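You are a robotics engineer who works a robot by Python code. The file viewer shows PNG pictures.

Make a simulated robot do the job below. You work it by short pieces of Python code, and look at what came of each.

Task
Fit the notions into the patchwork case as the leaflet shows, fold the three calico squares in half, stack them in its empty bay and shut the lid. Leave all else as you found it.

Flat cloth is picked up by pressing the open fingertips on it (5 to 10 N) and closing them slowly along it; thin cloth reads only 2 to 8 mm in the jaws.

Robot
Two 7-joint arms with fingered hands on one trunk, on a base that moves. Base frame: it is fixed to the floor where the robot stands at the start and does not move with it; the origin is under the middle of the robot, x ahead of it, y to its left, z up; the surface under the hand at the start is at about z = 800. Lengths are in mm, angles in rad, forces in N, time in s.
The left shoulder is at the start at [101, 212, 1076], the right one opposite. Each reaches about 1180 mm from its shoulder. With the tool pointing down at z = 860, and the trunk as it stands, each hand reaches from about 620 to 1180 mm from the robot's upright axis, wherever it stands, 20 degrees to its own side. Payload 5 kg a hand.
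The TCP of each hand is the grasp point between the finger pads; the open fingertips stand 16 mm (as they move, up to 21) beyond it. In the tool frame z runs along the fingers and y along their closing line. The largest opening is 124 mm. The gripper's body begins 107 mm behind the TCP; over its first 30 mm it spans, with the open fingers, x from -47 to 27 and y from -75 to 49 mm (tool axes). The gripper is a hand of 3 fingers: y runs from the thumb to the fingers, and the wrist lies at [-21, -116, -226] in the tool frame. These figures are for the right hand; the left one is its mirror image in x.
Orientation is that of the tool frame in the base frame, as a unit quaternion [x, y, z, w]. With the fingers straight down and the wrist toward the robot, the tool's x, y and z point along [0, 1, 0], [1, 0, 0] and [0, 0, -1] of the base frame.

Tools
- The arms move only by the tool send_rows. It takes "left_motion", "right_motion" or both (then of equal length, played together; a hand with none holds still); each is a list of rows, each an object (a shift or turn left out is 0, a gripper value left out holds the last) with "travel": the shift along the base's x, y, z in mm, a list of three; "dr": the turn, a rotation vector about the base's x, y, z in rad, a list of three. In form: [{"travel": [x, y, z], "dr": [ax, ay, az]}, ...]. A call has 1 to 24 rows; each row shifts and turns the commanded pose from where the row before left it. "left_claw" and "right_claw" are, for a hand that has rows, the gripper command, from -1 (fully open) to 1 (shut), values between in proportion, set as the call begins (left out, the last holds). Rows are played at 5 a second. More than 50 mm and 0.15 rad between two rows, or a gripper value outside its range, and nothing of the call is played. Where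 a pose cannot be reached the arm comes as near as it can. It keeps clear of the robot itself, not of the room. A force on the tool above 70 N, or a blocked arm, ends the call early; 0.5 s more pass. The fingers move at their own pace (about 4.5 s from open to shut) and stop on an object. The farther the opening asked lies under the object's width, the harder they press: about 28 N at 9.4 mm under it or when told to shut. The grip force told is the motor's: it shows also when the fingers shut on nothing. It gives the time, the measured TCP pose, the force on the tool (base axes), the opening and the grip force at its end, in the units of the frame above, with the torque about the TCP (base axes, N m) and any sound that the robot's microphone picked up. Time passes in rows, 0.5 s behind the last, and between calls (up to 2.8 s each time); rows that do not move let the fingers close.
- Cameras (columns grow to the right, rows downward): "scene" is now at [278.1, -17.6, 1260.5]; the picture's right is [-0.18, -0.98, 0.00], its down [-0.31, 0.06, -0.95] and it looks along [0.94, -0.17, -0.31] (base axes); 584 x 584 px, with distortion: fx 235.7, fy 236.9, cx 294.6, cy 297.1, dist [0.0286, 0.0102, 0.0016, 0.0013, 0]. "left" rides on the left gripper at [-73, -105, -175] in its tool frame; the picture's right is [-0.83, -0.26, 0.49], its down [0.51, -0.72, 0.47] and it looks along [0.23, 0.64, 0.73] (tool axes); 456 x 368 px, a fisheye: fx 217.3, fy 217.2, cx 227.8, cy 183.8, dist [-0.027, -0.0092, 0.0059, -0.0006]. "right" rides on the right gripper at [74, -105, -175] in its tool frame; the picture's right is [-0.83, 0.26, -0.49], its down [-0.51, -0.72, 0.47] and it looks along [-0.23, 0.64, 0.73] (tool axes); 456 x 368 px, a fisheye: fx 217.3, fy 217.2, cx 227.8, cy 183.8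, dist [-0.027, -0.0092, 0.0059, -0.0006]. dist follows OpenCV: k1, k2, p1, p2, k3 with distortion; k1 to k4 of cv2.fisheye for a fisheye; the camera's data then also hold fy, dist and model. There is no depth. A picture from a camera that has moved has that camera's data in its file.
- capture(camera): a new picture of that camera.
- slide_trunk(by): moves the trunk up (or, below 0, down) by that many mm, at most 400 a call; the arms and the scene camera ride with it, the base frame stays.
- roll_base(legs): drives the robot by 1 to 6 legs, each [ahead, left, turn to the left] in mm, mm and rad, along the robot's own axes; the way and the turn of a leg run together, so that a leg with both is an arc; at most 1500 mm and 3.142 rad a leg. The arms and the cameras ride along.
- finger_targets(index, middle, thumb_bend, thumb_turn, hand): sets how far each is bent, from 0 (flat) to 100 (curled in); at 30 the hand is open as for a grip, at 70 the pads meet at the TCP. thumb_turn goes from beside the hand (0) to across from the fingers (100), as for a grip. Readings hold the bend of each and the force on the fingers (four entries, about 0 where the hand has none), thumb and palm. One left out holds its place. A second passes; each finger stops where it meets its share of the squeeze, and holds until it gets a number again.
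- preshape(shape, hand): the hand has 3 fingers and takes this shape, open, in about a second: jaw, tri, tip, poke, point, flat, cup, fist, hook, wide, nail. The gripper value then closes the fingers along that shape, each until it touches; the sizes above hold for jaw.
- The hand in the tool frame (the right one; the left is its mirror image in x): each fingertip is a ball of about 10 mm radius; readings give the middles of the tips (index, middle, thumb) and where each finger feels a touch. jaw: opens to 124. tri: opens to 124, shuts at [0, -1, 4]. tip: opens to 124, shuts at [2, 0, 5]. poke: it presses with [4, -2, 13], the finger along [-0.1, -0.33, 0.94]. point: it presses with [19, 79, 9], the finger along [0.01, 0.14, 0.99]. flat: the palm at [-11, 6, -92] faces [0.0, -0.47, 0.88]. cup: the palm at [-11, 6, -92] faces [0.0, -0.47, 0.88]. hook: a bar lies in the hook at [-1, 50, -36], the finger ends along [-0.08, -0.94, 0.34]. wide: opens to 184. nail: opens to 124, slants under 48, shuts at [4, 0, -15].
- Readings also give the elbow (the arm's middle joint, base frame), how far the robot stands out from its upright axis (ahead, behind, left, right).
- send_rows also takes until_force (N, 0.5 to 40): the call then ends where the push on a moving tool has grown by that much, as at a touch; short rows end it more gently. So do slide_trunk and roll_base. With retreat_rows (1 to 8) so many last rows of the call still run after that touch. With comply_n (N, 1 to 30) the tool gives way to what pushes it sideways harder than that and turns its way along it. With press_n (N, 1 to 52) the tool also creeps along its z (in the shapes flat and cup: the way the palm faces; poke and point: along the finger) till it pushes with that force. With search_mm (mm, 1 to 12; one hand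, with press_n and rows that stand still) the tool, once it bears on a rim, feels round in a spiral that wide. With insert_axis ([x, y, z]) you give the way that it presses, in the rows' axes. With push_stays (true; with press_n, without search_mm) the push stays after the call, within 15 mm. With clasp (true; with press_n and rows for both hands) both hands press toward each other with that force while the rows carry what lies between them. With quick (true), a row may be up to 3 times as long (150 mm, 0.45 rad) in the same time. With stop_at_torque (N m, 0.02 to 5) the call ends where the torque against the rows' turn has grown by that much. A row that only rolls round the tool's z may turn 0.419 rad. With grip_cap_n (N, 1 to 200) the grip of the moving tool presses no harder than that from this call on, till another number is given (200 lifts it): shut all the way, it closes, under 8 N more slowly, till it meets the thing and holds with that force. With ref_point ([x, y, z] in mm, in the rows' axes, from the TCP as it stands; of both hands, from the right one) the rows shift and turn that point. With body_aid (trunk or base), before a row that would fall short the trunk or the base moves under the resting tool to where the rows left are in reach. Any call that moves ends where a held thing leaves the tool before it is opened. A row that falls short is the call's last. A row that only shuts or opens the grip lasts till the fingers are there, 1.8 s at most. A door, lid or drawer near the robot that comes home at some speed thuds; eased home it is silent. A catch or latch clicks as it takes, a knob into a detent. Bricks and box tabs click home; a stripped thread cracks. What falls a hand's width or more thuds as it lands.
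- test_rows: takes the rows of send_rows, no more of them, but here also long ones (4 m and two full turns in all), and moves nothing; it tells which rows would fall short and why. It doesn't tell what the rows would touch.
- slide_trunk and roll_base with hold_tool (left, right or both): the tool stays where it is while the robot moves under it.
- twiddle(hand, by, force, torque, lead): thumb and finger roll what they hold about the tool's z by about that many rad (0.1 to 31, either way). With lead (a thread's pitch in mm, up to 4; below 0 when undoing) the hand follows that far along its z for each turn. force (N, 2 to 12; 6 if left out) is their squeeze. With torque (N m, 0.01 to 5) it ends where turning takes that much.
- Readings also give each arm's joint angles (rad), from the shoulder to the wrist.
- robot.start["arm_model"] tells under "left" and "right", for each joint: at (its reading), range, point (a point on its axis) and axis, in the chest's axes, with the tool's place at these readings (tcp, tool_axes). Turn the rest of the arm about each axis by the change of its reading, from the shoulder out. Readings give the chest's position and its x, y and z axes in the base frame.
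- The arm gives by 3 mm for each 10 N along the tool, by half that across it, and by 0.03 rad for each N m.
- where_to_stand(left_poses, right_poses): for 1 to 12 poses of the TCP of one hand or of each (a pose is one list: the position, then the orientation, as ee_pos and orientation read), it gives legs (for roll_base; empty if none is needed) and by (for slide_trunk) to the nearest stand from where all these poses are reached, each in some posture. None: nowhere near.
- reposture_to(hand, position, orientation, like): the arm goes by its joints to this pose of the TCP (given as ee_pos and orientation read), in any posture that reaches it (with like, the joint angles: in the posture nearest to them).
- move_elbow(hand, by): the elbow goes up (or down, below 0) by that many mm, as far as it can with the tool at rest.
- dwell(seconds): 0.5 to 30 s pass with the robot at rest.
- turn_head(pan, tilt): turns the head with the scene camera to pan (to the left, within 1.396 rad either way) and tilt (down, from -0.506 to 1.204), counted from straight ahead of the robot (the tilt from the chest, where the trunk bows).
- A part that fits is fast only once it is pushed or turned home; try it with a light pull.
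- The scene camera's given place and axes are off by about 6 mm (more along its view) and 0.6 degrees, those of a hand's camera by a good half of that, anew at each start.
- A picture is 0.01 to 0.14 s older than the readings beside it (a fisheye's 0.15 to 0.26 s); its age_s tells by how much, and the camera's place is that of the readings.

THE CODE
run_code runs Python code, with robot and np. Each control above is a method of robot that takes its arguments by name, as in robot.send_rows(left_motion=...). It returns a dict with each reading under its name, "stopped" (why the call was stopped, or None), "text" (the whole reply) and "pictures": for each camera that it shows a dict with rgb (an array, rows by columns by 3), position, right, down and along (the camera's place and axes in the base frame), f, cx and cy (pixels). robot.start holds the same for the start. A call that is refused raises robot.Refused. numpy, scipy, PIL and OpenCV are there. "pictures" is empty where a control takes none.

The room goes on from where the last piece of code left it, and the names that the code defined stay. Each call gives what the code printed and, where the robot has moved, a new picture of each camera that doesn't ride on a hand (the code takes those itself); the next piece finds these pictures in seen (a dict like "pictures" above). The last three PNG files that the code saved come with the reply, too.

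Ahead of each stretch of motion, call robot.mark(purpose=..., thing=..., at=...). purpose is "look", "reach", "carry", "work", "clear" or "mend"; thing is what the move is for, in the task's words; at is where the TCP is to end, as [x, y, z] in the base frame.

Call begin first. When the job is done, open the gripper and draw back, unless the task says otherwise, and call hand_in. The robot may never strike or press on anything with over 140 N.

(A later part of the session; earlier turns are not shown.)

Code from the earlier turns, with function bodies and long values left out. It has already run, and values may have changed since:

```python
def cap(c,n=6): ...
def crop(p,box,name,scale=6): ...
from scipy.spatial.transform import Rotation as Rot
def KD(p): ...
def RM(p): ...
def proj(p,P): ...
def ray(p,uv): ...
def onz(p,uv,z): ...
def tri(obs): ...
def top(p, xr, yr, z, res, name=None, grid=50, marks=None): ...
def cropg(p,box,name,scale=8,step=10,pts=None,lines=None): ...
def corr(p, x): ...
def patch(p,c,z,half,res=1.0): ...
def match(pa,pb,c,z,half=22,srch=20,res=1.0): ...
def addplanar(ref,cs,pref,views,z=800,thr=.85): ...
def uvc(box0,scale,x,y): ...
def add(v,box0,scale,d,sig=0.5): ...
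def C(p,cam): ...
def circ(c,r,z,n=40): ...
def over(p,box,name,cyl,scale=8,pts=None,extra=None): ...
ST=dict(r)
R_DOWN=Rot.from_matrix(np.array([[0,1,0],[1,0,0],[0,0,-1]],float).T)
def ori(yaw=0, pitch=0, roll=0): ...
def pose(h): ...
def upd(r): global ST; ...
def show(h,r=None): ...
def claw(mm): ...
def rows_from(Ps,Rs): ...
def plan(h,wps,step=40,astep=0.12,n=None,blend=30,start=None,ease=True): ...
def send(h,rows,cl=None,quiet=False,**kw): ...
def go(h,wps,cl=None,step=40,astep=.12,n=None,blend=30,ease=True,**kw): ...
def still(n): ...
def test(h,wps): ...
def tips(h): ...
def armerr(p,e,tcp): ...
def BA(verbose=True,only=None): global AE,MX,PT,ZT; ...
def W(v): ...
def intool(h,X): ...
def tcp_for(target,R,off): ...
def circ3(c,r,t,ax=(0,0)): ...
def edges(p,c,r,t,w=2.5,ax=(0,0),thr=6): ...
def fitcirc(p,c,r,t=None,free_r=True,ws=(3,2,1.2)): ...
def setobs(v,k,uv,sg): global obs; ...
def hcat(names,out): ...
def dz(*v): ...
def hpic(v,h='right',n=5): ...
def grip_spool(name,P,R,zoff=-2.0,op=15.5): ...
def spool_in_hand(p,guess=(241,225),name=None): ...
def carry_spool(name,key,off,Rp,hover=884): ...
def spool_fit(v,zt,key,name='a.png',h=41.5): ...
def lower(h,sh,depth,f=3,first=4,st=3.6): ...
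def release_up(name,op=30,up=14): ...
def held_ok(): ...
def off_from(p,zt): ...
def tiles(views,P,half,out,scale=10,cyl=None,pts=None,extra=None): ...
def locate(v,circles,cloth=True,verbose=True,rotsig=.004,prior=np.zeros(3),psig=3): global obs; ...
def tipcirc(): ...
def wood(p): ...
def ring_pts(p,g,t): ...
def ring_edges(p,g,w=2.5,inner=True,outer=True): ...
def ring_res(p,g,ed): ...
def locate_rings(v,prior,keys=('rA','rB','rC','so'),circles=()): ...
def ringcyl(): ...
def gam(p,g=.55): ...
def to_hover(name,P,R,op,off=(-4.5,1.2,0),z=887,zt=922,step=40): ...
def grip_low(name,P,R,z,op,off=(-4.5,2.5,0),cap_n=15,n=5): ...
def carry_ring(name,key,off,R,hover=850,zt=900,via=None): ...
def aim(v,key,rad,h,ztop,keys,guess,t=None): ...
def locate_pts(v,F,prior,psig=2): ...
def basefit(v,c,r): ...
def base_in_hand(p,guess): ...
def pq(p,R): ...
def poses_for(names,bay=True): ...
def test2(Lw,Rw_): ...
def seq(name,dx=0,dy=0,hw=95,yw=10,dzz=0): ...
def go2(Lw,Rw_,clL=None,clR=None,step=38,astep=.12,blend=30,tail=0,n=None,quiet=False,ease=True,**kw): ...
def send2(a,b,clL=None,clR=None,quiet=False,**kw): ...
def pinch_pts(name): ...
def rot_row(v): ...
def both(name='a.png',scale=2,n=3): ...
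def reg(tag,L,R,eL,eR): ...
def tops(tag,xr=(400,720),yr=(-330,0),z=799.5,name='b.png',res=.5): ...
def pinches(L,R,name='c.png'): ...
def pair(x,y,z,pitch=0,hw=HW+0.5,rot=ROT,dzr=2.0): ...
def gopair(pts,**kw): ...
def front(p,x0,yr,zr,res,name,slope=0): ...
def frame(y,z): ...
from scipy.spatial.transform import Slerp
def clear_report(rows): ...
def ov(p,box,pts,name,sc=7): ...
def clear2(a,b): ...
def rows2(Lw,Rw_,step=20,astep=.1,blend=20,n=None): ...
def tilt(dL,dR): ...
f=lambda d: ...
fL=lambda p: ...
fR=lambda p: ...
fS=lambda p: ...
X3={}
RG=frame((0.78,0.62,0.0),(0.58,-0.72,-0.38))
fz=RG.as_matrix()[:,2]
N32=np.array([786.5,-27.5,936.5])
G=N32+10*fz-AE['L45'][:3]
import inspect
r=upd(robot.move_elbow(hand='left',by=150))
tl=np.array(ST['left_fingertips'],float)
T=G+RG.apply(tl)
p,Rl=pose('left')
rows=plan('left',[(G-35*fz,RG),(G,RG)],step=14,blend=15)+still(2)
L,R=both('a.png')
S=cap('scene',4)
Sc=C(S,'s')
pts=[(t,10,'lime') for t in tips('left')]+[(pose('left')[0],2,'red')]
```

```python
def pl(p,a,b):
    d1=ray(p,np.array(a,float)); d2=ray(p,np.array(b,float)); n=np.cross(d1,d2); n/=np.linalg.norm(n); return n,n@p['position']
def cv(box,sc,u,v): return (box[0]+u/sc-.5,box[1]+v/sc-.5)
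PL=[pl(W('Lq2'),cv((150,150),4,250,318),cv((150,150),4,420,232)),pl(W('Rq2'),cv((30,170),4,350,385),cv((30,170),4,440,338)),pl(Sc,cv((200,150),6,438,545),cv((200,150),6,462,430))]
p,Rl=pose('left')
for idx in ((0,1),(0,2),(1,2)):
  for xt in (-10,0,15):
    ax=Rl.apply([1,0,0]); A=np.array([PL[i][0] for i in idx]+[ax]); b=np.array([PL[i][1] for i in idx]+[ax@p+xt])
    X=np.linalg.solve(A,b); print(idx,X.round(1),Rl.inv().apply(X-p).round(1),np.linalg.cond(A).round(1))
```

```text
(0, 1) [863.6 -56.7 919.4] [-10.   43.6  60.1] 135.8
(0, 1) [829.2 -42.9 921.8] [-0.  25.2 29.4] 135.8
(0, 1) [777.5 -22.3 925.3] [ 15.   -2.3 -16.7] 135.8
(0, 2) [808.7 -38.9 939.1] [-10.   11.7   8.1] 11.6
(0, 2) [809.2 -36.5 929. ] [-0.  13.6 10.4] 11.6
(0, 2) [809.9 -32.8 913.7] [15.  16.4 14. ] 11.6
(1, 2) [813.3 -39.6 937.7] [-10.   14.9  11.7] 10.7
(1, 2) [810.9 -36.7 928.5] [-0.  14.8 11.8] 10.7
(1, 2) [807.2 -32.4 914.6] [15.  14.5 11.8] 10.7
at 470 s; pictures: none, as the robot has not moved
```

```python
print(X3)
L=cap('left',8); R=cap('right',8); reg('q2',L,R,AE['L45'],AE['R45']); S=cap('scene',10); Sc=C(S,'s')
cropg(W('Lq2'),(205,190,285,270),'a.png',sc=11) if 'sc' in inspect.signature(cropg).parameters else None
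```

```text
{(141, 40): array([788.36, -31.35, 942.92]), (138, 24): array([783.61, -27.32, 929.13]), (127, 13): array([784.37, -33.31, 915.12]), (144, 11): array([780.34, -22.22, 917.06]), (120, 34): array([787.48, -45.97, 931.71]), (98, 34): array([776.19, -61.7 , 930.74]), (122, 99): array([802.39, -64.4 , 990.84]), (148, 84): array([802.34, -44.77, 982.96]), (133, 128): array([ 812.09,  -66.92, 1019.87]), (108, 71): array([785.48, -66.11, 964.48]), (110, 111): array([ 794.92,  -76.16, 1002.23])}
at 470 s; pictures: none, as the robot has not moved
```

```python
pts=list(X3.values())
cropg(W('Lq2'),(205,185,285,265),'a.png',scale=11,pts=[proj(W('Lq2'),x) for x in pts])
cropg(W('Rq2'),(105,230,185,300),'b.png',scale=11,pts=[proj(W('Rq2'),x) for x in pts])
cropg(Sc,(262,200,312,258),'c.png',scale=16,pts=[proj(Sc,x) for x in pts])
for k,x in X3.items(): print(k,proj(W('Lq2'),x).round(1),proj(W('Rq2'),x).round(1),proj(Sc,x).round(1))
```

```text
(141, 40) [226.4 221.8] [122.8 263.5] [271.7 237.2]
(138, 24) [213.6 229.7] [118.1 266.3] [270.7 242.6]
(127, 13) [211. 240.] [120.7 270.5] [273.2 246.5]
(144, 11) [202.  234.8] [113.9 267.6] [269.3 247.1]
(120, 34) [231.  237.5] [129.4 271.8] [277.3 240.4]
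(98, 34) [239.8 254.6] [133.8 283.7] [283.4 242.6]
(122, 99) [287.9 205.7] [152.7 261.9] [282.5 217.2]
(148, 84) [266.8 197.8] [139.5 254.5] [275.2 220.6]
(133, 128) [311.5 182.7] [163.9 250.8] [282.6 204.6]
(108, 71) [268.1 233.3] [143.3 276.5] [284.2 229.7]
(110, 111) [305.5 210.1] [159.4 269.4] [287.2 214.3]
at 470 s; pictures: a.png, b.png, c.png
```

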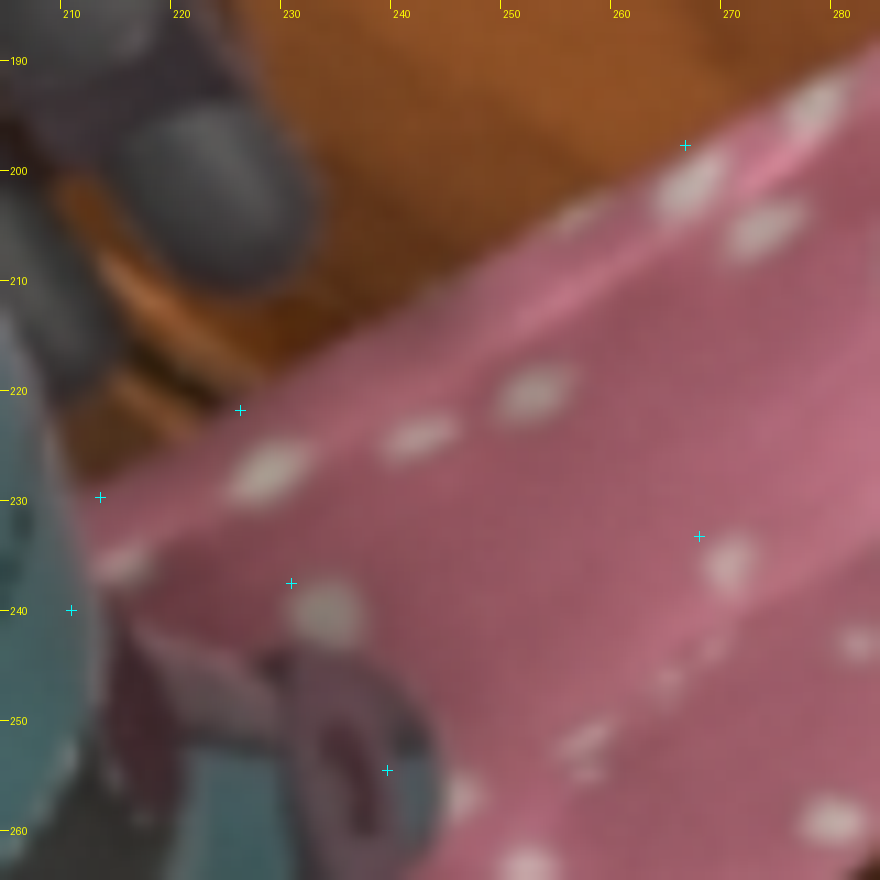

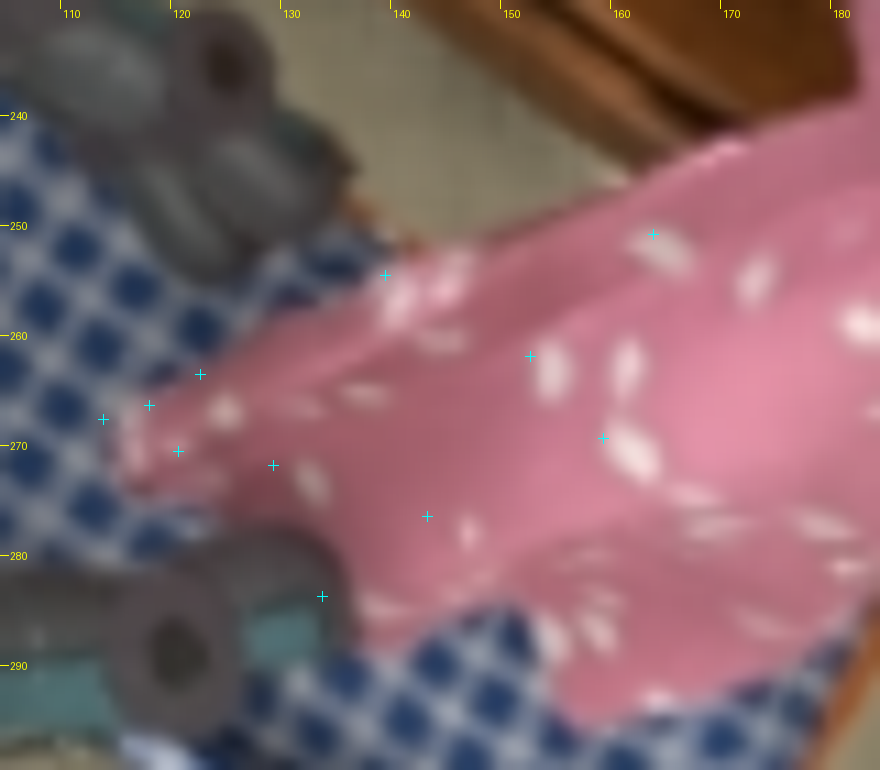

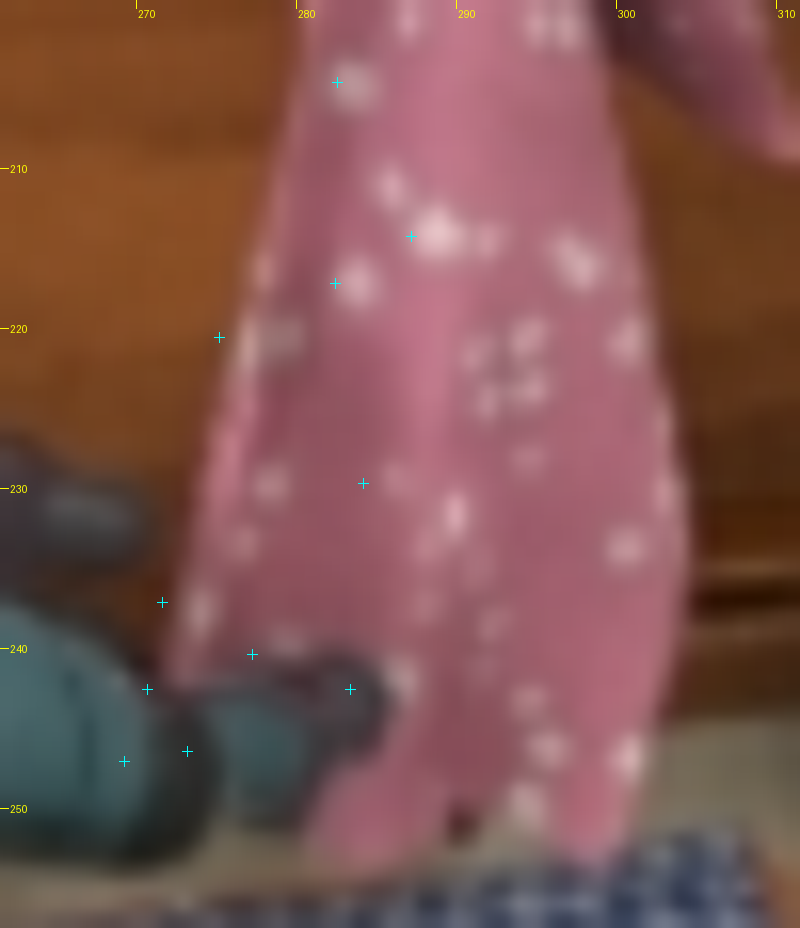

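```python
obs={(141,40):((229,227.5),(125,267),(274,237.8)),(120,34):((234.2,240),(132.8,273.3),(279.5,239.8)),(148,84):((267.3,201.5),(140.8,257),(277,221.2)),(122,99):((289,208),(154.8,263),(283.8,217.2))}
p,Rl=pose('left')
for k,o in obs.items():
    X,e=tri([(W('Lq2'),o[0]),(W('Rq2'),o[1]),(Sc,o[2])]); print(k,X.round(1),Rl.inv().apply(X-p).round(1),e)
for o in [((242.5,224.3),(132,266.3),(276.7,233.5)),((253.2,220.3),(137.7,265.3),(278.3,229.8))]:
    X,e=tri([(W('Lq2'),o[0]),(W('Rq2'),o[1]),(Sc,o[2])]); print(X.round(1),Rl.inv().apply(X-p).round(1),e)
```

```text
(141, 40) [786.7 -37.1 941.1] [-6.1 -4.3 -6.7] [array([ 0.4, -0. ]), array([0.1, 0. ]), array([-0.1,  0.1])]
(120, 34) [789.4 -51.5 930.8] [ -1.5 -11.3   9.2] [array([1. , 0.1]), array([ 0.1, -0.1]), array([-0.3,  0.3])]
(148, 84) [801.6 -48.3 980.9] [-49.8   0.4  -5.1] [array([0.8, 0.4]), array([0.3, 0. ]), array([-0.4,  0.2])]
(122, 99) [803.5 -67.6 989.6] [-64.1 -10.1   6.7] [array([ 0.4, -0. ]), array([ 0.1, -0. ]), array([-0.1,  0.2])]
[791.9 -45.2 950.2] [-18.2  -5.3  -1.2] [array([0.5, 0. ]), array([0.2, 0.1]), array([-0.2,  0.1])]
[796.3 -50.8 958.5] [-28.5  -5.3   2.1] [array([0.4, 0.2]), array([ 0. , -0.1]), array([-0.1,  0.1])]
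at 470 s; pictures: none, as the robot has not moved
```

```python
robot.mark(purpose='reach',thing='pink calico square',at=[float(v) for v in G])
send('left',still(9),cl=1,grip_cap_n=18); print(ST['left_elbow'],ST['left_fingertips'],ST.get('left_touch'))
L,R=both('a.png',n=5); reg('q3',L,R,AE['L45'],AE['R45'])
S=cap('scene',6); Sc=C(S,'s')
pts=[(pose('left')[0],2,'red')]
ov(W('Lq3'),(150,150,370,320),pts,'/tmp/a.bmp',sc=4); ov(W('Rq3'),(30,170,250,340),pts,'/tmp/b.bmp',sc=4); hcat(['/tmp/a.bmp','/tmp/b.bmp'],'b.png')
ov(Sc,(200,150,340,300),pts,'c.png',sc=6)
```

```text
[left] t=473.9 p=[792.5 -37.2 933. ] yaw/pitch/roll=[ 38.59   0.08 -67.62] F=[-0.2, -0.5, 0.1] T=[-0.02, -0.09, 0.09] open=0.0 grip=17.6 ff=[0.0, 0.0, 0.0, 0.0, 0.0, 0.1] stopped=None
   > left_mean force: [-0.27, -0.42, 0.05]
   > right_mean force: [-0.25, -0.28, -0.21]
   > left joints allow a turn about the tool's z of: [1.396, -1.745]
   > stops so far: 1
[400.1, 459.9, 907.0] [[-6.8, 5.6, 6.1], [14.9, 0.8, 4.4], [2.1, -9.5, 4.8]] [[-14.2, 23.5, 16.2], None, [-5.4, -29.0, 15.7]]
at 474 s; pictures: scene, a.png, b.png, c.png
```

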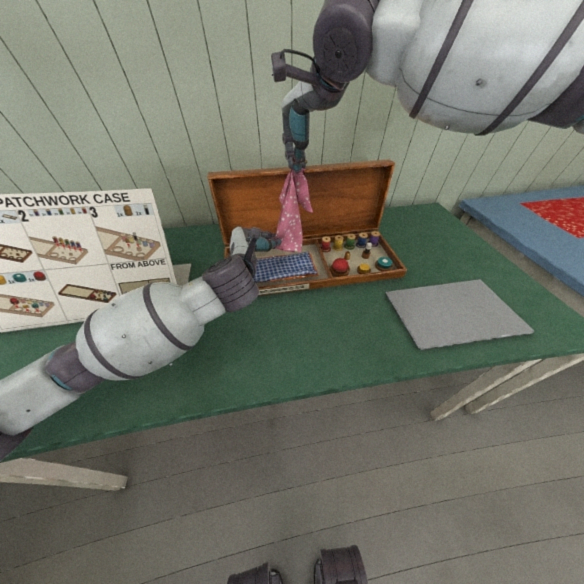

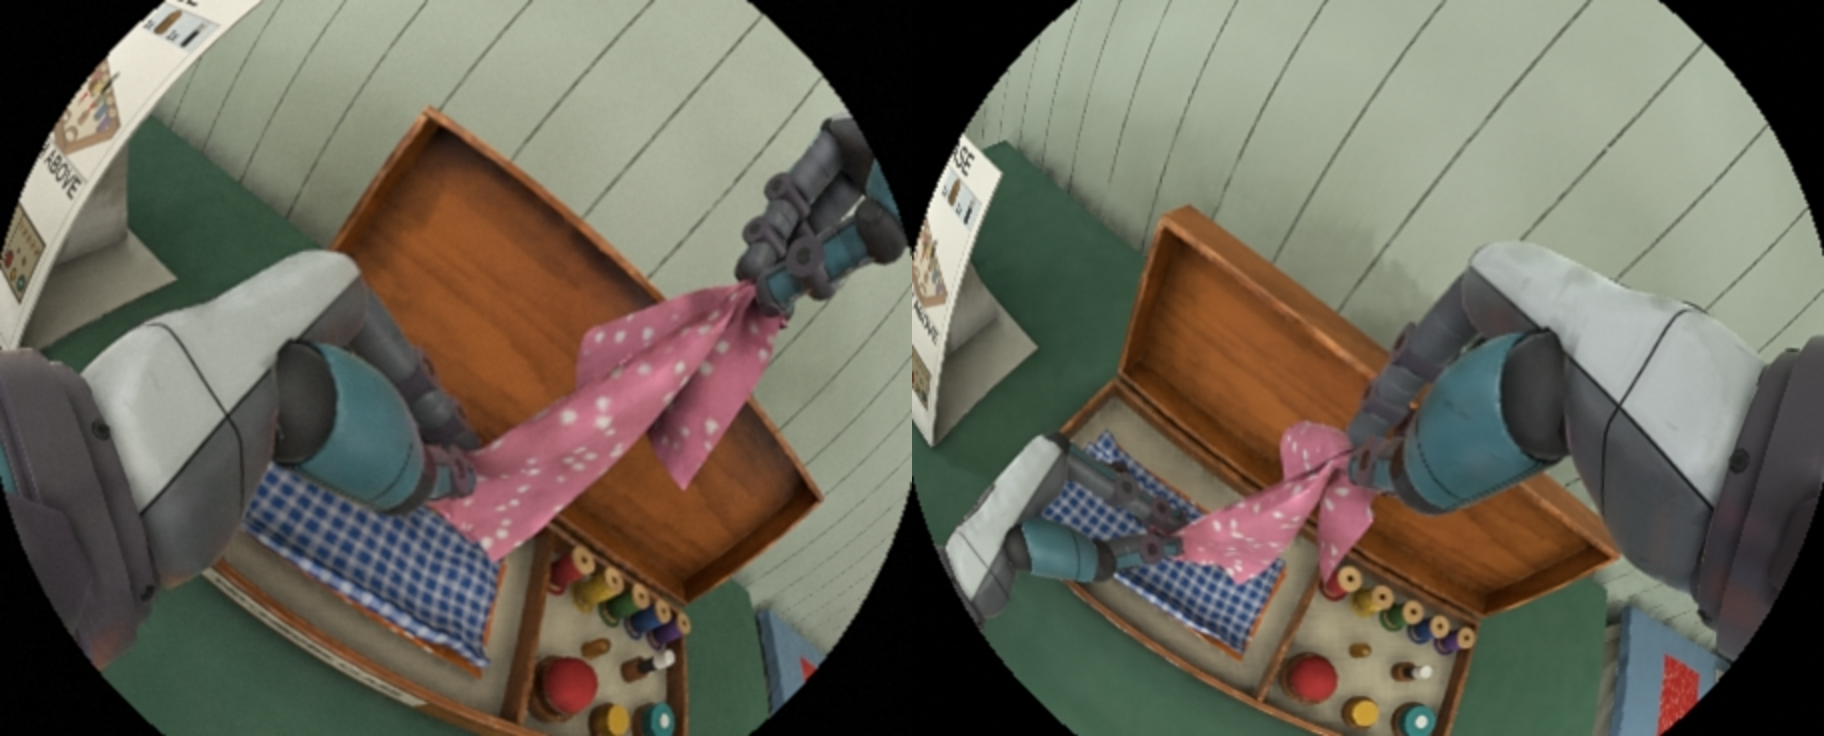

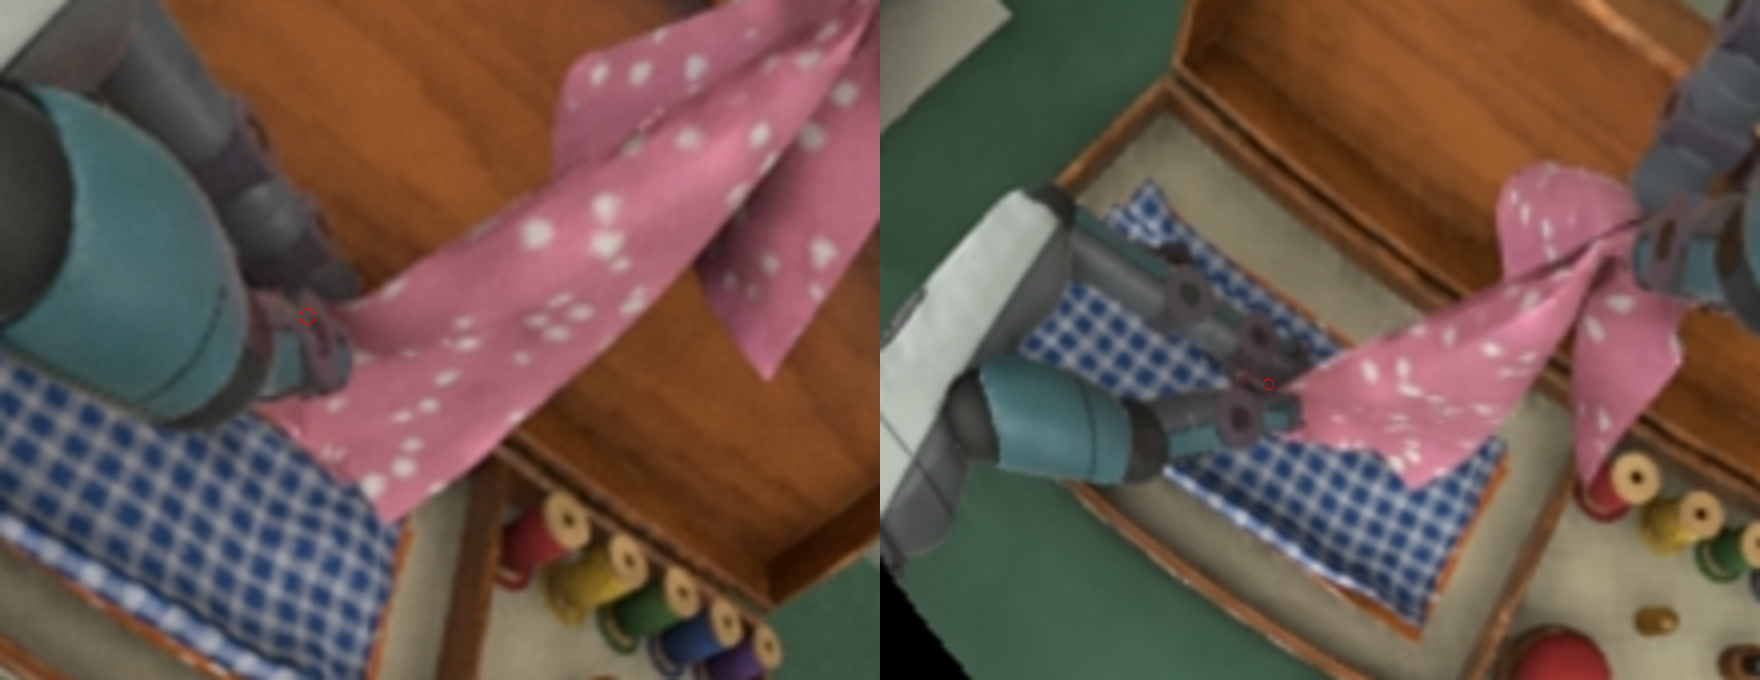

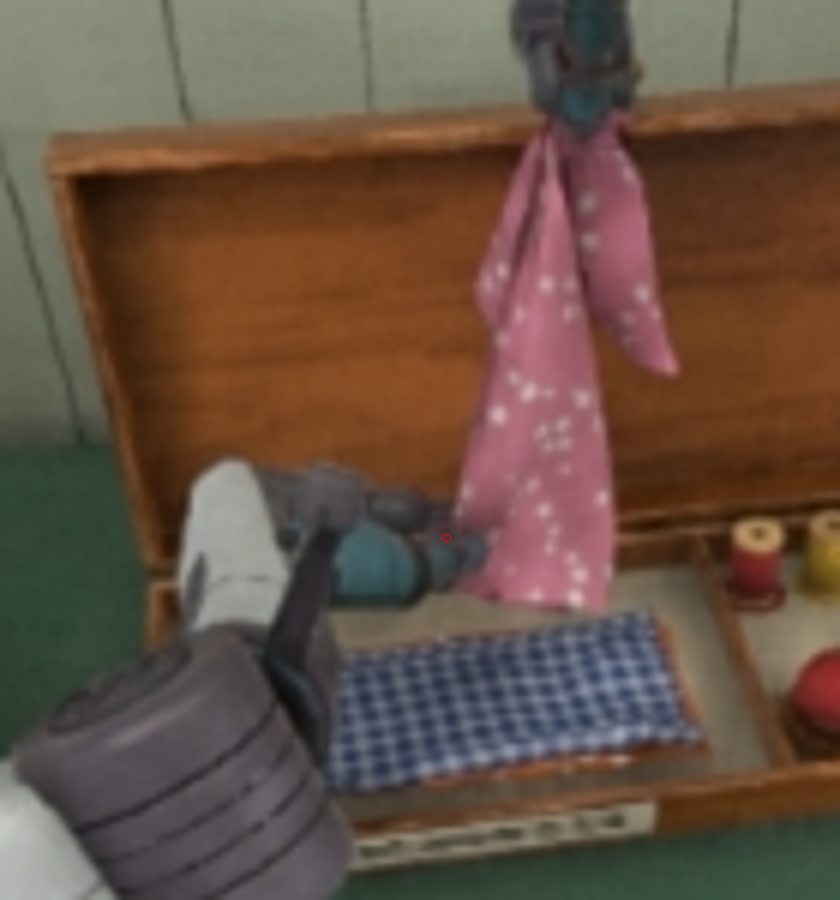

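```python
pL,RL=pose('left'); pR,RR=pose('right'); pL=np.array(pL,float); pR=np.array(pR,float)
eL=np.array([876,57,988.]); eR=np.array([880,-131,980.]); oL=ori(-10,16); oR=ori(10,18)
def swing(pL,pR,eL,eR,RL,RR,oL,oR,n=6):
    M0=(pL+pR)/2; M1=(eL+eR)/2; d0=pR-pL; d1=eR-eL; l0=np.linalg.norm(d0); l1=np.linalg.norm(d1)
    rv=np.cross(d0,d1); ang=np.arccos(d0@d1/l0/l1); rv=rv/np.linalg.norm(rv)*ang
    sL=Slerp([0,1],Rot.concatenate([RL,oL])); sR=Slerp([0,1],Rot.concatenate([RR,oR]))
    Lw=[];Rw=[]
    w=np.ones(n); w[:3]=[.3,.6,.85]; w[-3:]=[.8,.55,.25]; T=np.cumsum(w)/w.sum()
    for t in np.clip(T,0,1):
        l=l0+(l1-l0)*min(1,t*3); d=Rot.from_rotvec(rv*t).apply(d0/l0)*l; M=M0+(M1-M0)*t
        Lw.append((M-d/2,sL(t))); Rw.append((M+d/2,sR(t)))
    return Lw,Rw
Lw,Rw=swing(pL,pR,eL,eR,RL,RR,oL,oR,n=20)
a=rows_from([pL]+[w[0] for w in Lw],[RL]+[w[1] for w in Lw]); b=rows_from([pR]+[w[0] for w in Rw],[RR]+[w[1] for w in Rw])
clear2(a,b); print(max(np.linalg.norm(r['dr']) for r in a),max(np.linalg.norm(r['travel']) for r in a+b))
r=robot.test_rows(left_motion=a,right_motion=b); print(r['text'])
for (p,R_),(q,Q_) in list(zip(Lw,Rw))[::3]: print(p.round(),(p+R_.apply([21,-116,-226])).round(),q.round(),(q+Q_.apply([-21,-116,-226])).round(),(q+Q_.apply([74,-105,-175])).round(),(p+R_.apply([-74,-105,-175])).round())
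```

```text
[(154, 6, 6, 194.1), (153, 6, 6, 193.5), (152, 6, 6, 192.6), (151, 6, 6, 191.5), (147, 0, 0, 190.4), (138, 0, 0, 189.3), (129, 0, 0, 188.2), (121, 0, 0, 188.2), (114, 0, 0, 188.2), (106, 0, 0, 188.2), (98, 0, 0, 188.2), (91, 0, 0, 188.2), (84, 0, 0, 188.2), (78, 0, 0, 188.2), (72, 0, 0, 188.2), (66, 0, 0, 188.2), (61, 0, 0, 188.2), (58, 0, 0, 188.2), (56, 0, 0, 188.2), (55, 0, 0, 188.2)]
0.07756664271931078 9.112328434196067
every row is in reach
left fingertips at the last pose, as now bent (base frame): [[882.0, 49.0, 983.0], [881.0, 72.0, 984.0], [868.0, 61.0, 980.0]]
right fingertips at the last pose, as now bent (base frame): [[890.0, -121.0, 980.0], [886.0, -145.0, 976.0], [875.0, -131.0, 976.0]]
[794. -35. 933.] [ 569.   63. 1002.] [ 836. -106. 1109.] [ 695. -153. 1316.] [ 696.  -56. 1267.] [ 629.    3. 1069.]
[804. -15. 937.] [ 588.   87. 1024.] [ 843. -116. 1095.] [ 697. -164. 1298.] [ 700.  -67. 1250.] [ 643.   12. 1079.]
[818.   6. 944.] [ 613.  109. 1055.] [ 852. -125. 1075.] [ 700. -174. 1274.] [ 704.  -77. 1226.] [ 660.   18. 1092.]
[832.  25. 953.] [ 638.  122. 1087.] [ 860. -132. 1053.] [ 702. -182. 1247.] [ 707.  -84. 1200.] [ 676.   21. 1103.]
[847.  40. 964.] [ 664.  125. 1119.] [ 867. -136. 1029.] [ 704. -186. 1218.] [ 711.  -89. 1171.] [ 691.   20. 1114.]
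[863.  51. 976.] [ 688.  120. 1149.] [ 874. -135. 1003.] [ 705. -186. 1187.] [ 713.  -88. 1141.] [ 705.   16. 1122.]
[875.  57. 987.] [ 707.  109. 1171.] [ 879. -132.  982.] [ 706. -183. 1162.] [ 715.  -85. 1117.] [ 715.   11. 1127.]
at 474 s; pictures: scene
```

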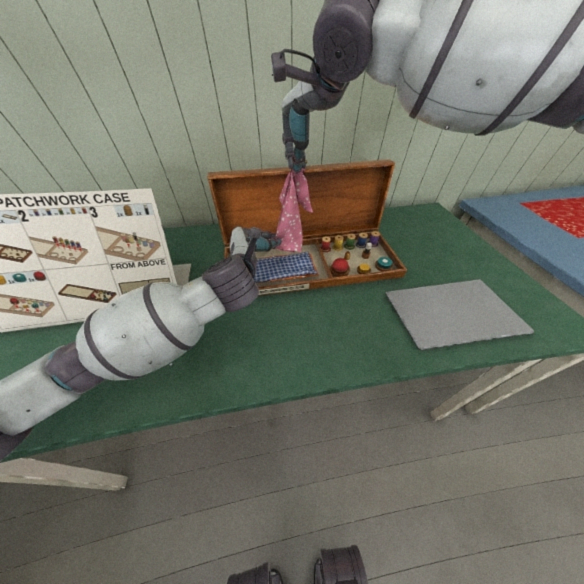

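```python
n=20; w=np.ones(n); w[:3]=[.3,.6,.85]; w[-3:]=[.8,.55,.25]; T=np.cumsum(w)/w.sum()
bump=[np.array([0,0,32*np.sin(np.pi*t**.8)]) for t in np.clip(T,0,1)]
a=rows_from([pL]+[w_[0]+u for w_,u in zip(Lw,bump)],[RL]+[w_[1] for w_ in Lw]); b=rows_from([pR]+[w_[0]+u for w_,u in zip(Rw,bump)],[RR]+[w_[1] for w_ in Rw])
r=robot.test_rows(left_motion=a,right_motion=b); print(r['text'].split('\n')[0])
if 'every row is in reach' in r['text']:
    robot.mark(purpose='carry',thing='pink calico square',at=[float(v) for v in (eL+eR)/2])
    send2(a+still(3),b+still(3))
    L,R=both('a.png',n=4); reg('q4',L,R,AE['L45'],AE['R45'])
    S=cap('scene',6); Sc=C(S,'s')
    front(Sc,878,(-220,140),(790,1030),.4,'b.png')
```

```text
every row is in reach
[left] t=478.6 p=[876.8  57.  987.7] yaw/pitch/roll=[-9.93 16.15  0.1 ] F=[-0.3, -1.1, -0.8] T=[-0.08, -0.13, 0.02] open=0.0 grip=17.8 ff=[0.1, 0.1, 0.0, 0.0, 0.0, 0.0] stopped=None
[right] t=478.6 p=[ 880.3 -131.3  980.1] yaw/pitch/roll=[10.21 17.86 -0.21] F=[-0.2, 1.2, 0.3] T=[0.0, 0.01, 0.02] open=0.0 grip=17.9 ff=[0.0, 0.1, 0.0, 0.1, 0.0, 0.1] stopped=None
   > left_mean force: [-0.28, -1.18, -0.57]
   > right_mean force: [-0.2, 0.89, 0.34]
   > left joints allow a turn about the tool's z of: [3.665, -2.094]
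   > right joints allow a turn about the tool's z of: [2.269, -3.491]
   > stops so far: 1
elbows [478.0, 484.0, 1136.9] [438.0, -535.0, 1155.9]
at 479 s; pictures: scene, a.png, b.png
```

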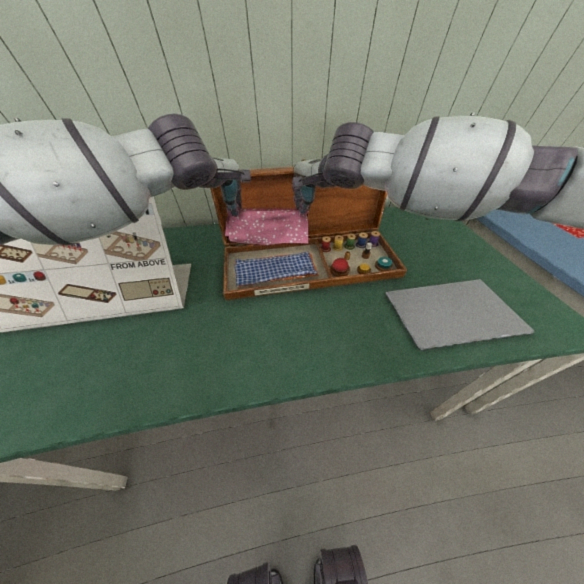

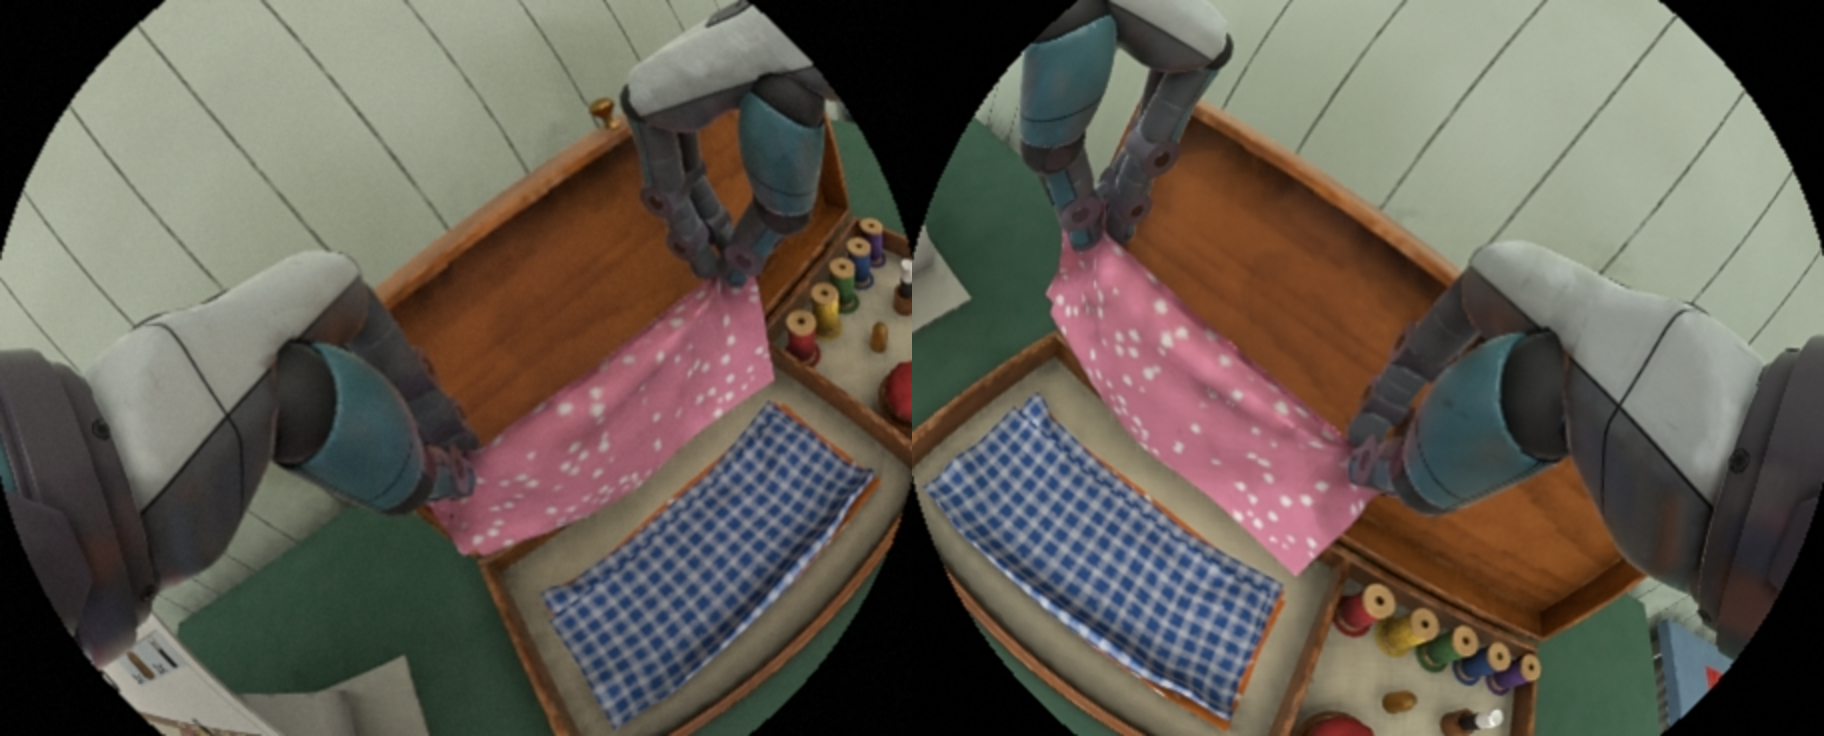

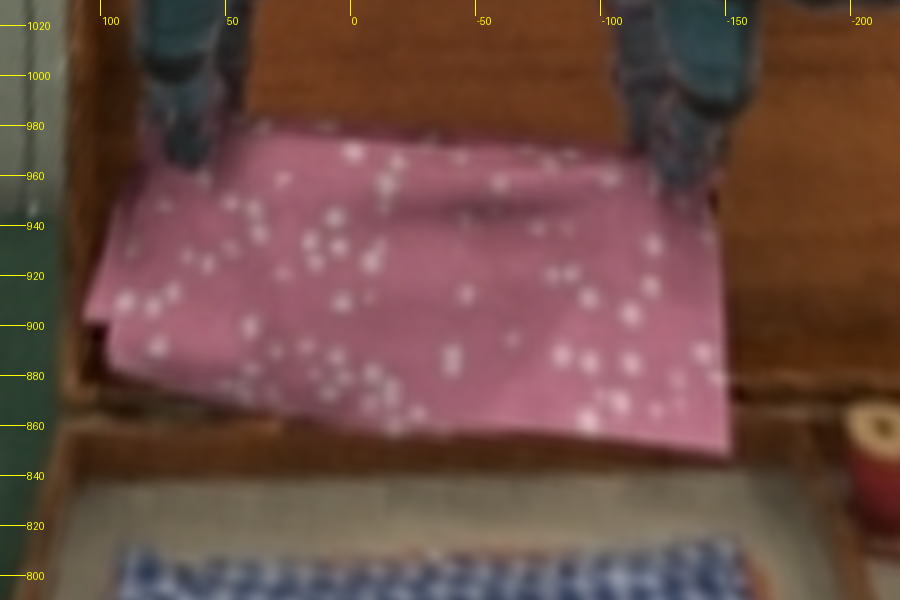

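```python
cropg(W('Lq4'),(200,210,290,300),'/tmp/a.bmp',scale=8); cropg(W('Rq4'),(55,105,145,195),'/tmp/b.bmp',scale=8); hcat(['/tmp/a.bmp','/tmp/b.bmp'],'a.png')
cropg(W('Lq4'),(320,120,410,210),'/tmp/a.bmp',scale=8); cropg(W('Rq4'),(155,205,245,295),'/tmp/b.bmp',scale=8); hcat(['/tmp/a.bmp','/tmp/b.bmp'],'b.png')
cropg(Sc,(215,195,325,260),'c.png',scale=12)
```

```text
at 479 s; pictures: a.png, b.png, c.png
```

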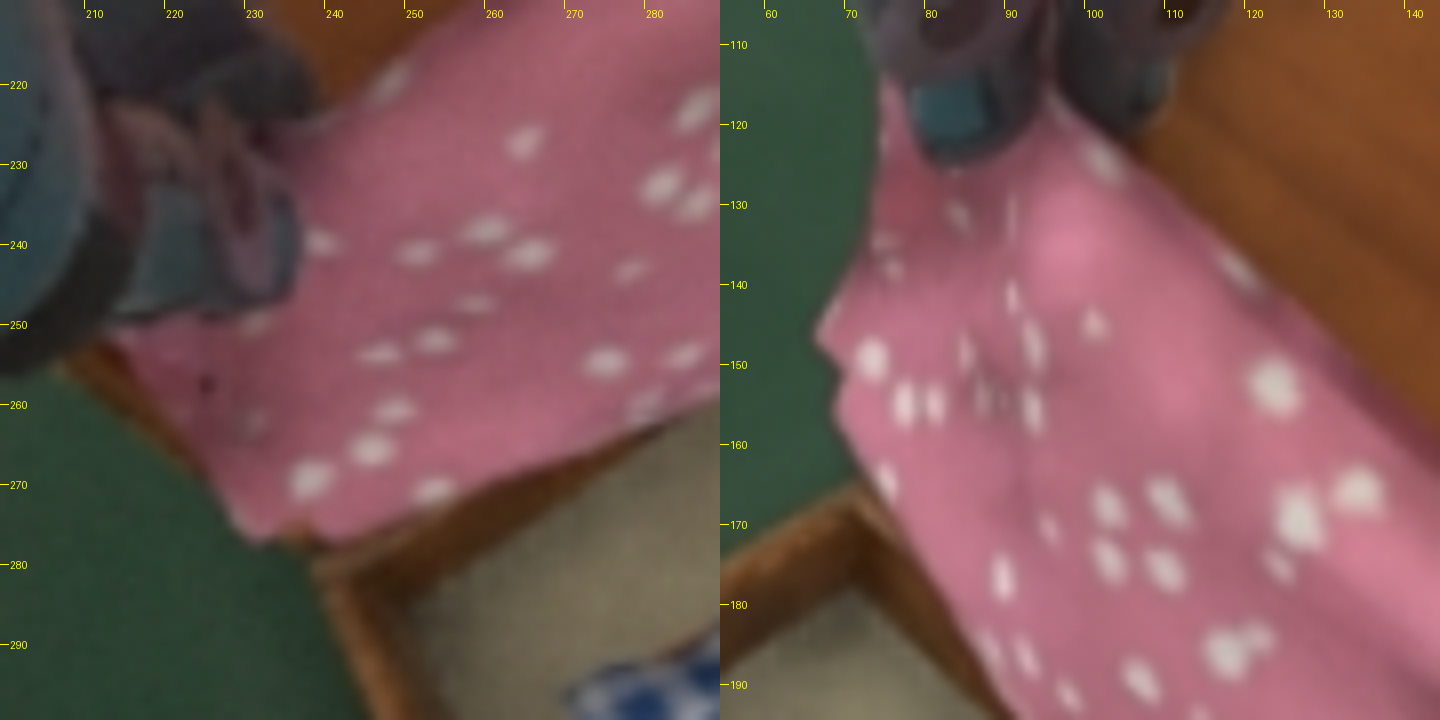

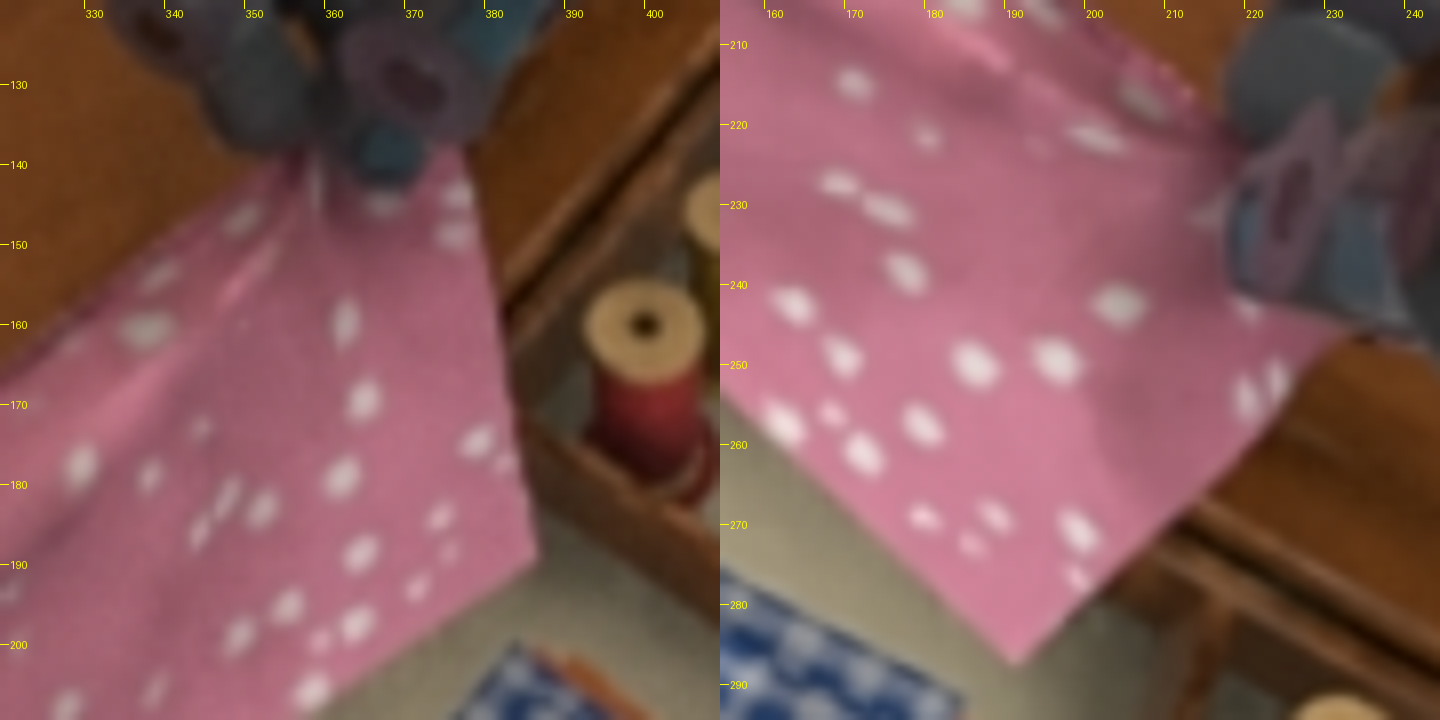

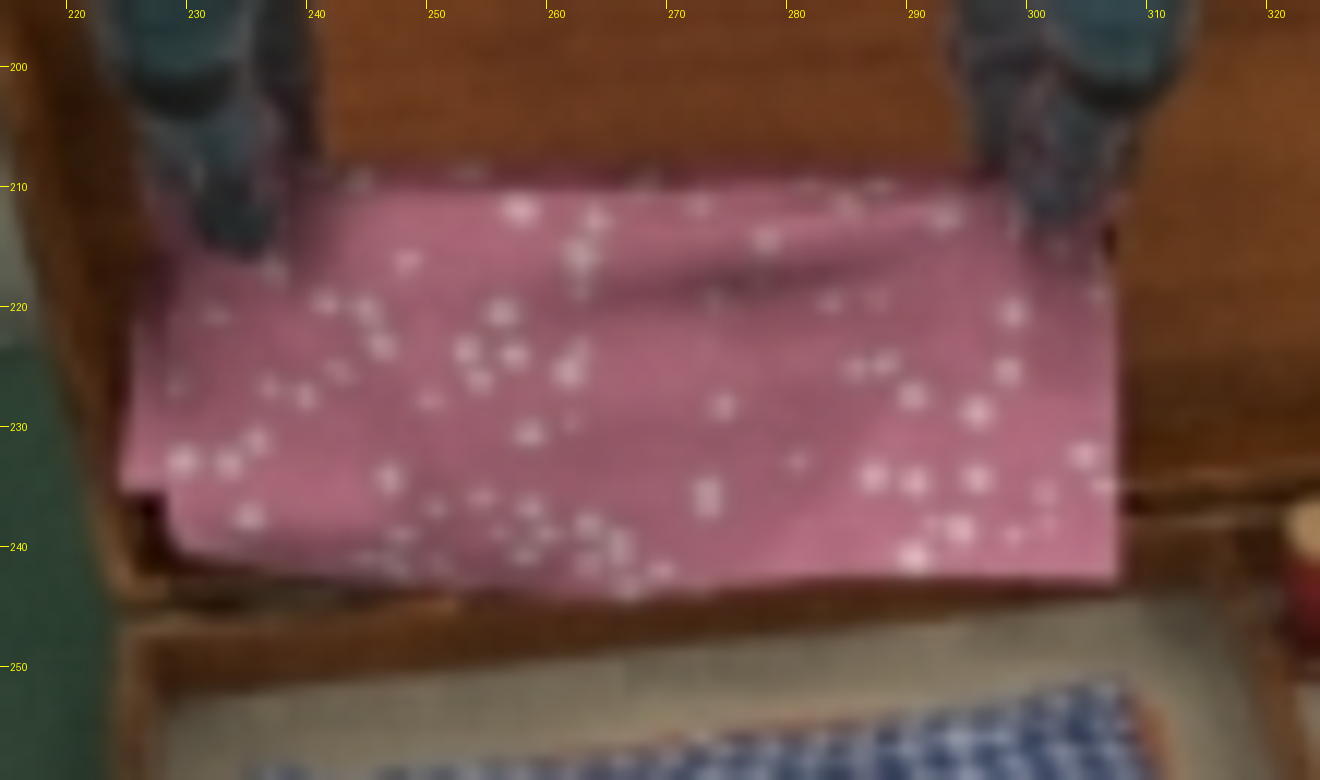

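```python
Lq,Rq=W('Lq4'),W('Rq4')
O={'near-left':((230.7,277.5),(66,146.5),(224.5,235.3)),'2nd-left':((240,277.5),(68.3,156.5),(229,240.3)),'near-right':((386.5,189.5),(191.3,287.5),(307.5,243)),
'd1':((238.2,269.5),(73.5,149.3),(229.7,233)),'d2':((246,265.5),(77.5,155),(233.6,233)),'d3':((249,260.8),(81.3,155),(236,231.3)),'d4':((253.5,270.8),(75.3,164.8),(235.2,237.5)),'d5':((275.3,254.7),(90,177),(247,234.3)),
'r1':((358.5,206),(162.5,257.5),(290.7,241)),'r2':((362.7,160),(204.3,242.5),(298.9,220.7)),'r3':((337.7,161),(201.5,221.7),(293.2,212.5))}
for k,o in O.items():
    X,e=tri([(Lq,o[0]),(Rq,o[1]),(Sc,o[2])]); print(k,X.round(1),np.abs(e).max().round(1),'distL',np.linalg.norm(X-pose('left')[0]).round(),'distR',np.linalg.norm(X-pose('right')[0]).round())
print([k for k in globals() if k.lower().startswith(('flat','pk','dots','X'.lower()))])
```

```text
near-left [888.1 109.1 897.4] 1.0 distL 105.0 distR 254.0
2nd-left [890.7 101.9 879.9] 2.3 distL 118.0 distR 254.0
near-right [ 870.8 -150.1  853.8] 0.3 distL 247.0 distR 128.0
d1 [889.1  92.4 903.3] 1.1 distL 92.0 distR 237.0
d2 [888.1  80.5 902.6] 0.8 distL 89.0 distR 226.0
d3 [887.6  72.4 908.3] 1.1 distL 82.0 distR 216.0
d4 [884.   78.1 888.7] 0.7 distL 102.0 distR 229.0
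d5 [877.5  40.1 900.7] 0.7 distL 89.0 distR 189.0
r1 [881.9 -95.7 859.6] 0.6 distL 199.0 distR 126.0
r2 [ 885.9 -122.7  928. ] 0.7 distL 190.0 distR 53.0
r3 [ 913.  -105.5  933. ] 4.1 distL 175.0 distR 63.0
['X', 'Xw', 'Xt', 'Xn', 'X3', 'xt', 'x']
at 479 s; pictures: none, as the robot has not moved
```

```python
Lxz=[(884,937),(874,917),(858,899),(840,882),(822,866),(805,854),(790,846)]
Rxz=[(892,957),(880,939),(860,918),(836,895),(812,872),(790,856),(773,847)]
Lp=[16,16,17,19,21,23,25]; Lr=[-6,-6,-5,-4,-2,-1,0]; Ly=[53,53,53,53,53,53,52.5]; Lyaw=[-10]*7
Lw=[((x,y,z),ori(yw,pt,rl)) for (x,z),y,pt,rl,yw in zip(Lxz,Ly,Lp,Lr,Lyaw)]
Rw=[((x,-133,z),ori(10,pt,0)) for (x,z),pt in zip(Rxz,[17,17,16,16,16,16,16])]
def rows_sync(Lw,Rw,ns):
    from scipy.interpolate import PchipInterpolator
    out=[]
    tk=np.concatenate([[0],np.cumsum(ns)]); n=int(tk[-1]); w=np.ones(n); w[0]=.5; w[1]=.85; w[-2]=.75; w[-1]=.4
    T=np.clip(np.concatenate([[0],np.cumsum(w)])/w.sum()*tk[-1],0,tk[-1])
    for h,Wp in(('left',Lw),('right',Rw)):
        p,R_=pose(h); P=np.array([p]+[x[0] for x in Wp],float); sl=Slerp(tk,Rot.concatenate([R_]+[x[1] for x in Wp])); f=PchipInterpolator(tk,P)
        out.append(rows_from([f(t) for t in T],[sl(t) for t in T]))
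    return out
a,b=rows_sync(Lw,Rw,[4,2.5,3,3,3,3,2.5]); clear2(a,b); print(len(a))
r=robot.test_rows(left_motion=a,right_motion=b); print(r['text'])
```

```text
[(56, 0, 0, 187.9), (60, 0, 0, 187.3), (64, 0, 0, 187.0), (69, 0, 0, 187.1), (71, 0, 0, 187.4), (72, 0, 0, 187.4), (71, 0, 0, 187.4), (70, 0, 0, 187.2), (69, 0, 0, 187.1), (68, 0, 0, 186.9), (68, 0, 0, 186.7), (67, 0, 0, 186.5), (65, 0, 0, 186.4), (63, 0, 0, 186.4), (61, 0, 0, 186.4), (61, 0, 0, 186.4), (60, 0, 0, 186.5), (59, 0, 0, 186.6), (59, 0, 0, 186.6), (58, 0, 0, 186.4), (58, 0, 0, 186.3)]
21
every row is in reach
left fingertips at the last pose, as now bent (base frame): [[796.0, 45.0, 843.0], [795.0, 67.0, 843.0], [783.0, 56.0, 837.0]]
right fingertips at the last pose, as now bent (base frame): [[783.0, -123.0, 846.0], [779.0, -147.0, 843.0], [768.0, -133.0, 842.0]]
at 479 s; pictures: scene
```

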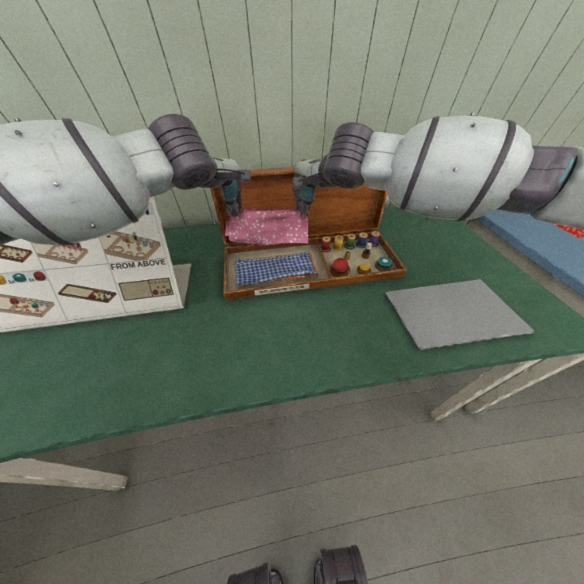

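```python
robot.mark(purpose='carry',thing='pink calico square',at=[781.0,-40.0,846.0])
send2(a+still(3),b+still(3))
L,R=both('a.png',n=4); reg('q5',L,R,AE['L45'],AE['R45'])
tops('q5',(700,950),(-210,140),820,'c.png',res=.45)
S=cap('scene',6); Sc=C(S,'s'); cropg(Sc,(215,215,335,300),'b.png',scale=10)
```

```text
[left] t=483.6 p=[789.4  52.6 846.2] yaw/pitch/roll=[-10.31  25.11  -0.03] F=[0.0, 0.2, -0.2] T=[-0.06, -0.03, -0.01] open=0.0 grip=18.4 ff=[0.0, 0.0, 0.0, 0.0, 0.0, 0.0] stopped=None
[right] t=483.6 p=[ 772.6 -133.2  847. ] yaw/pitch/roll=[ 9.86 16.03  0.42] F=[-0.1, -0.1, 0.1] T=[-0.01, 0.0, 0.02] open=0.0 grip=17.6 ff=[0.0, 0.0, 0.1, 0.0, 0.0, 0.0] stopped=None
   > left_mean force: [-0.05, -0.01, -0.26]
   > right_mean force: [-0.12, -0.18, 0.05]
   > left joints allow a turn about the tool's z of: [1.222, -1.222]
   > right joints allow a turn about the tool's z of: [1.92, -0.873]
   > stops so far: 1
elbows [427.1, 518.0, 1034.0] [394.2, -570.1, 1093.9]
at 484 s; pictures: scene, a.png, c.png, b.png
```

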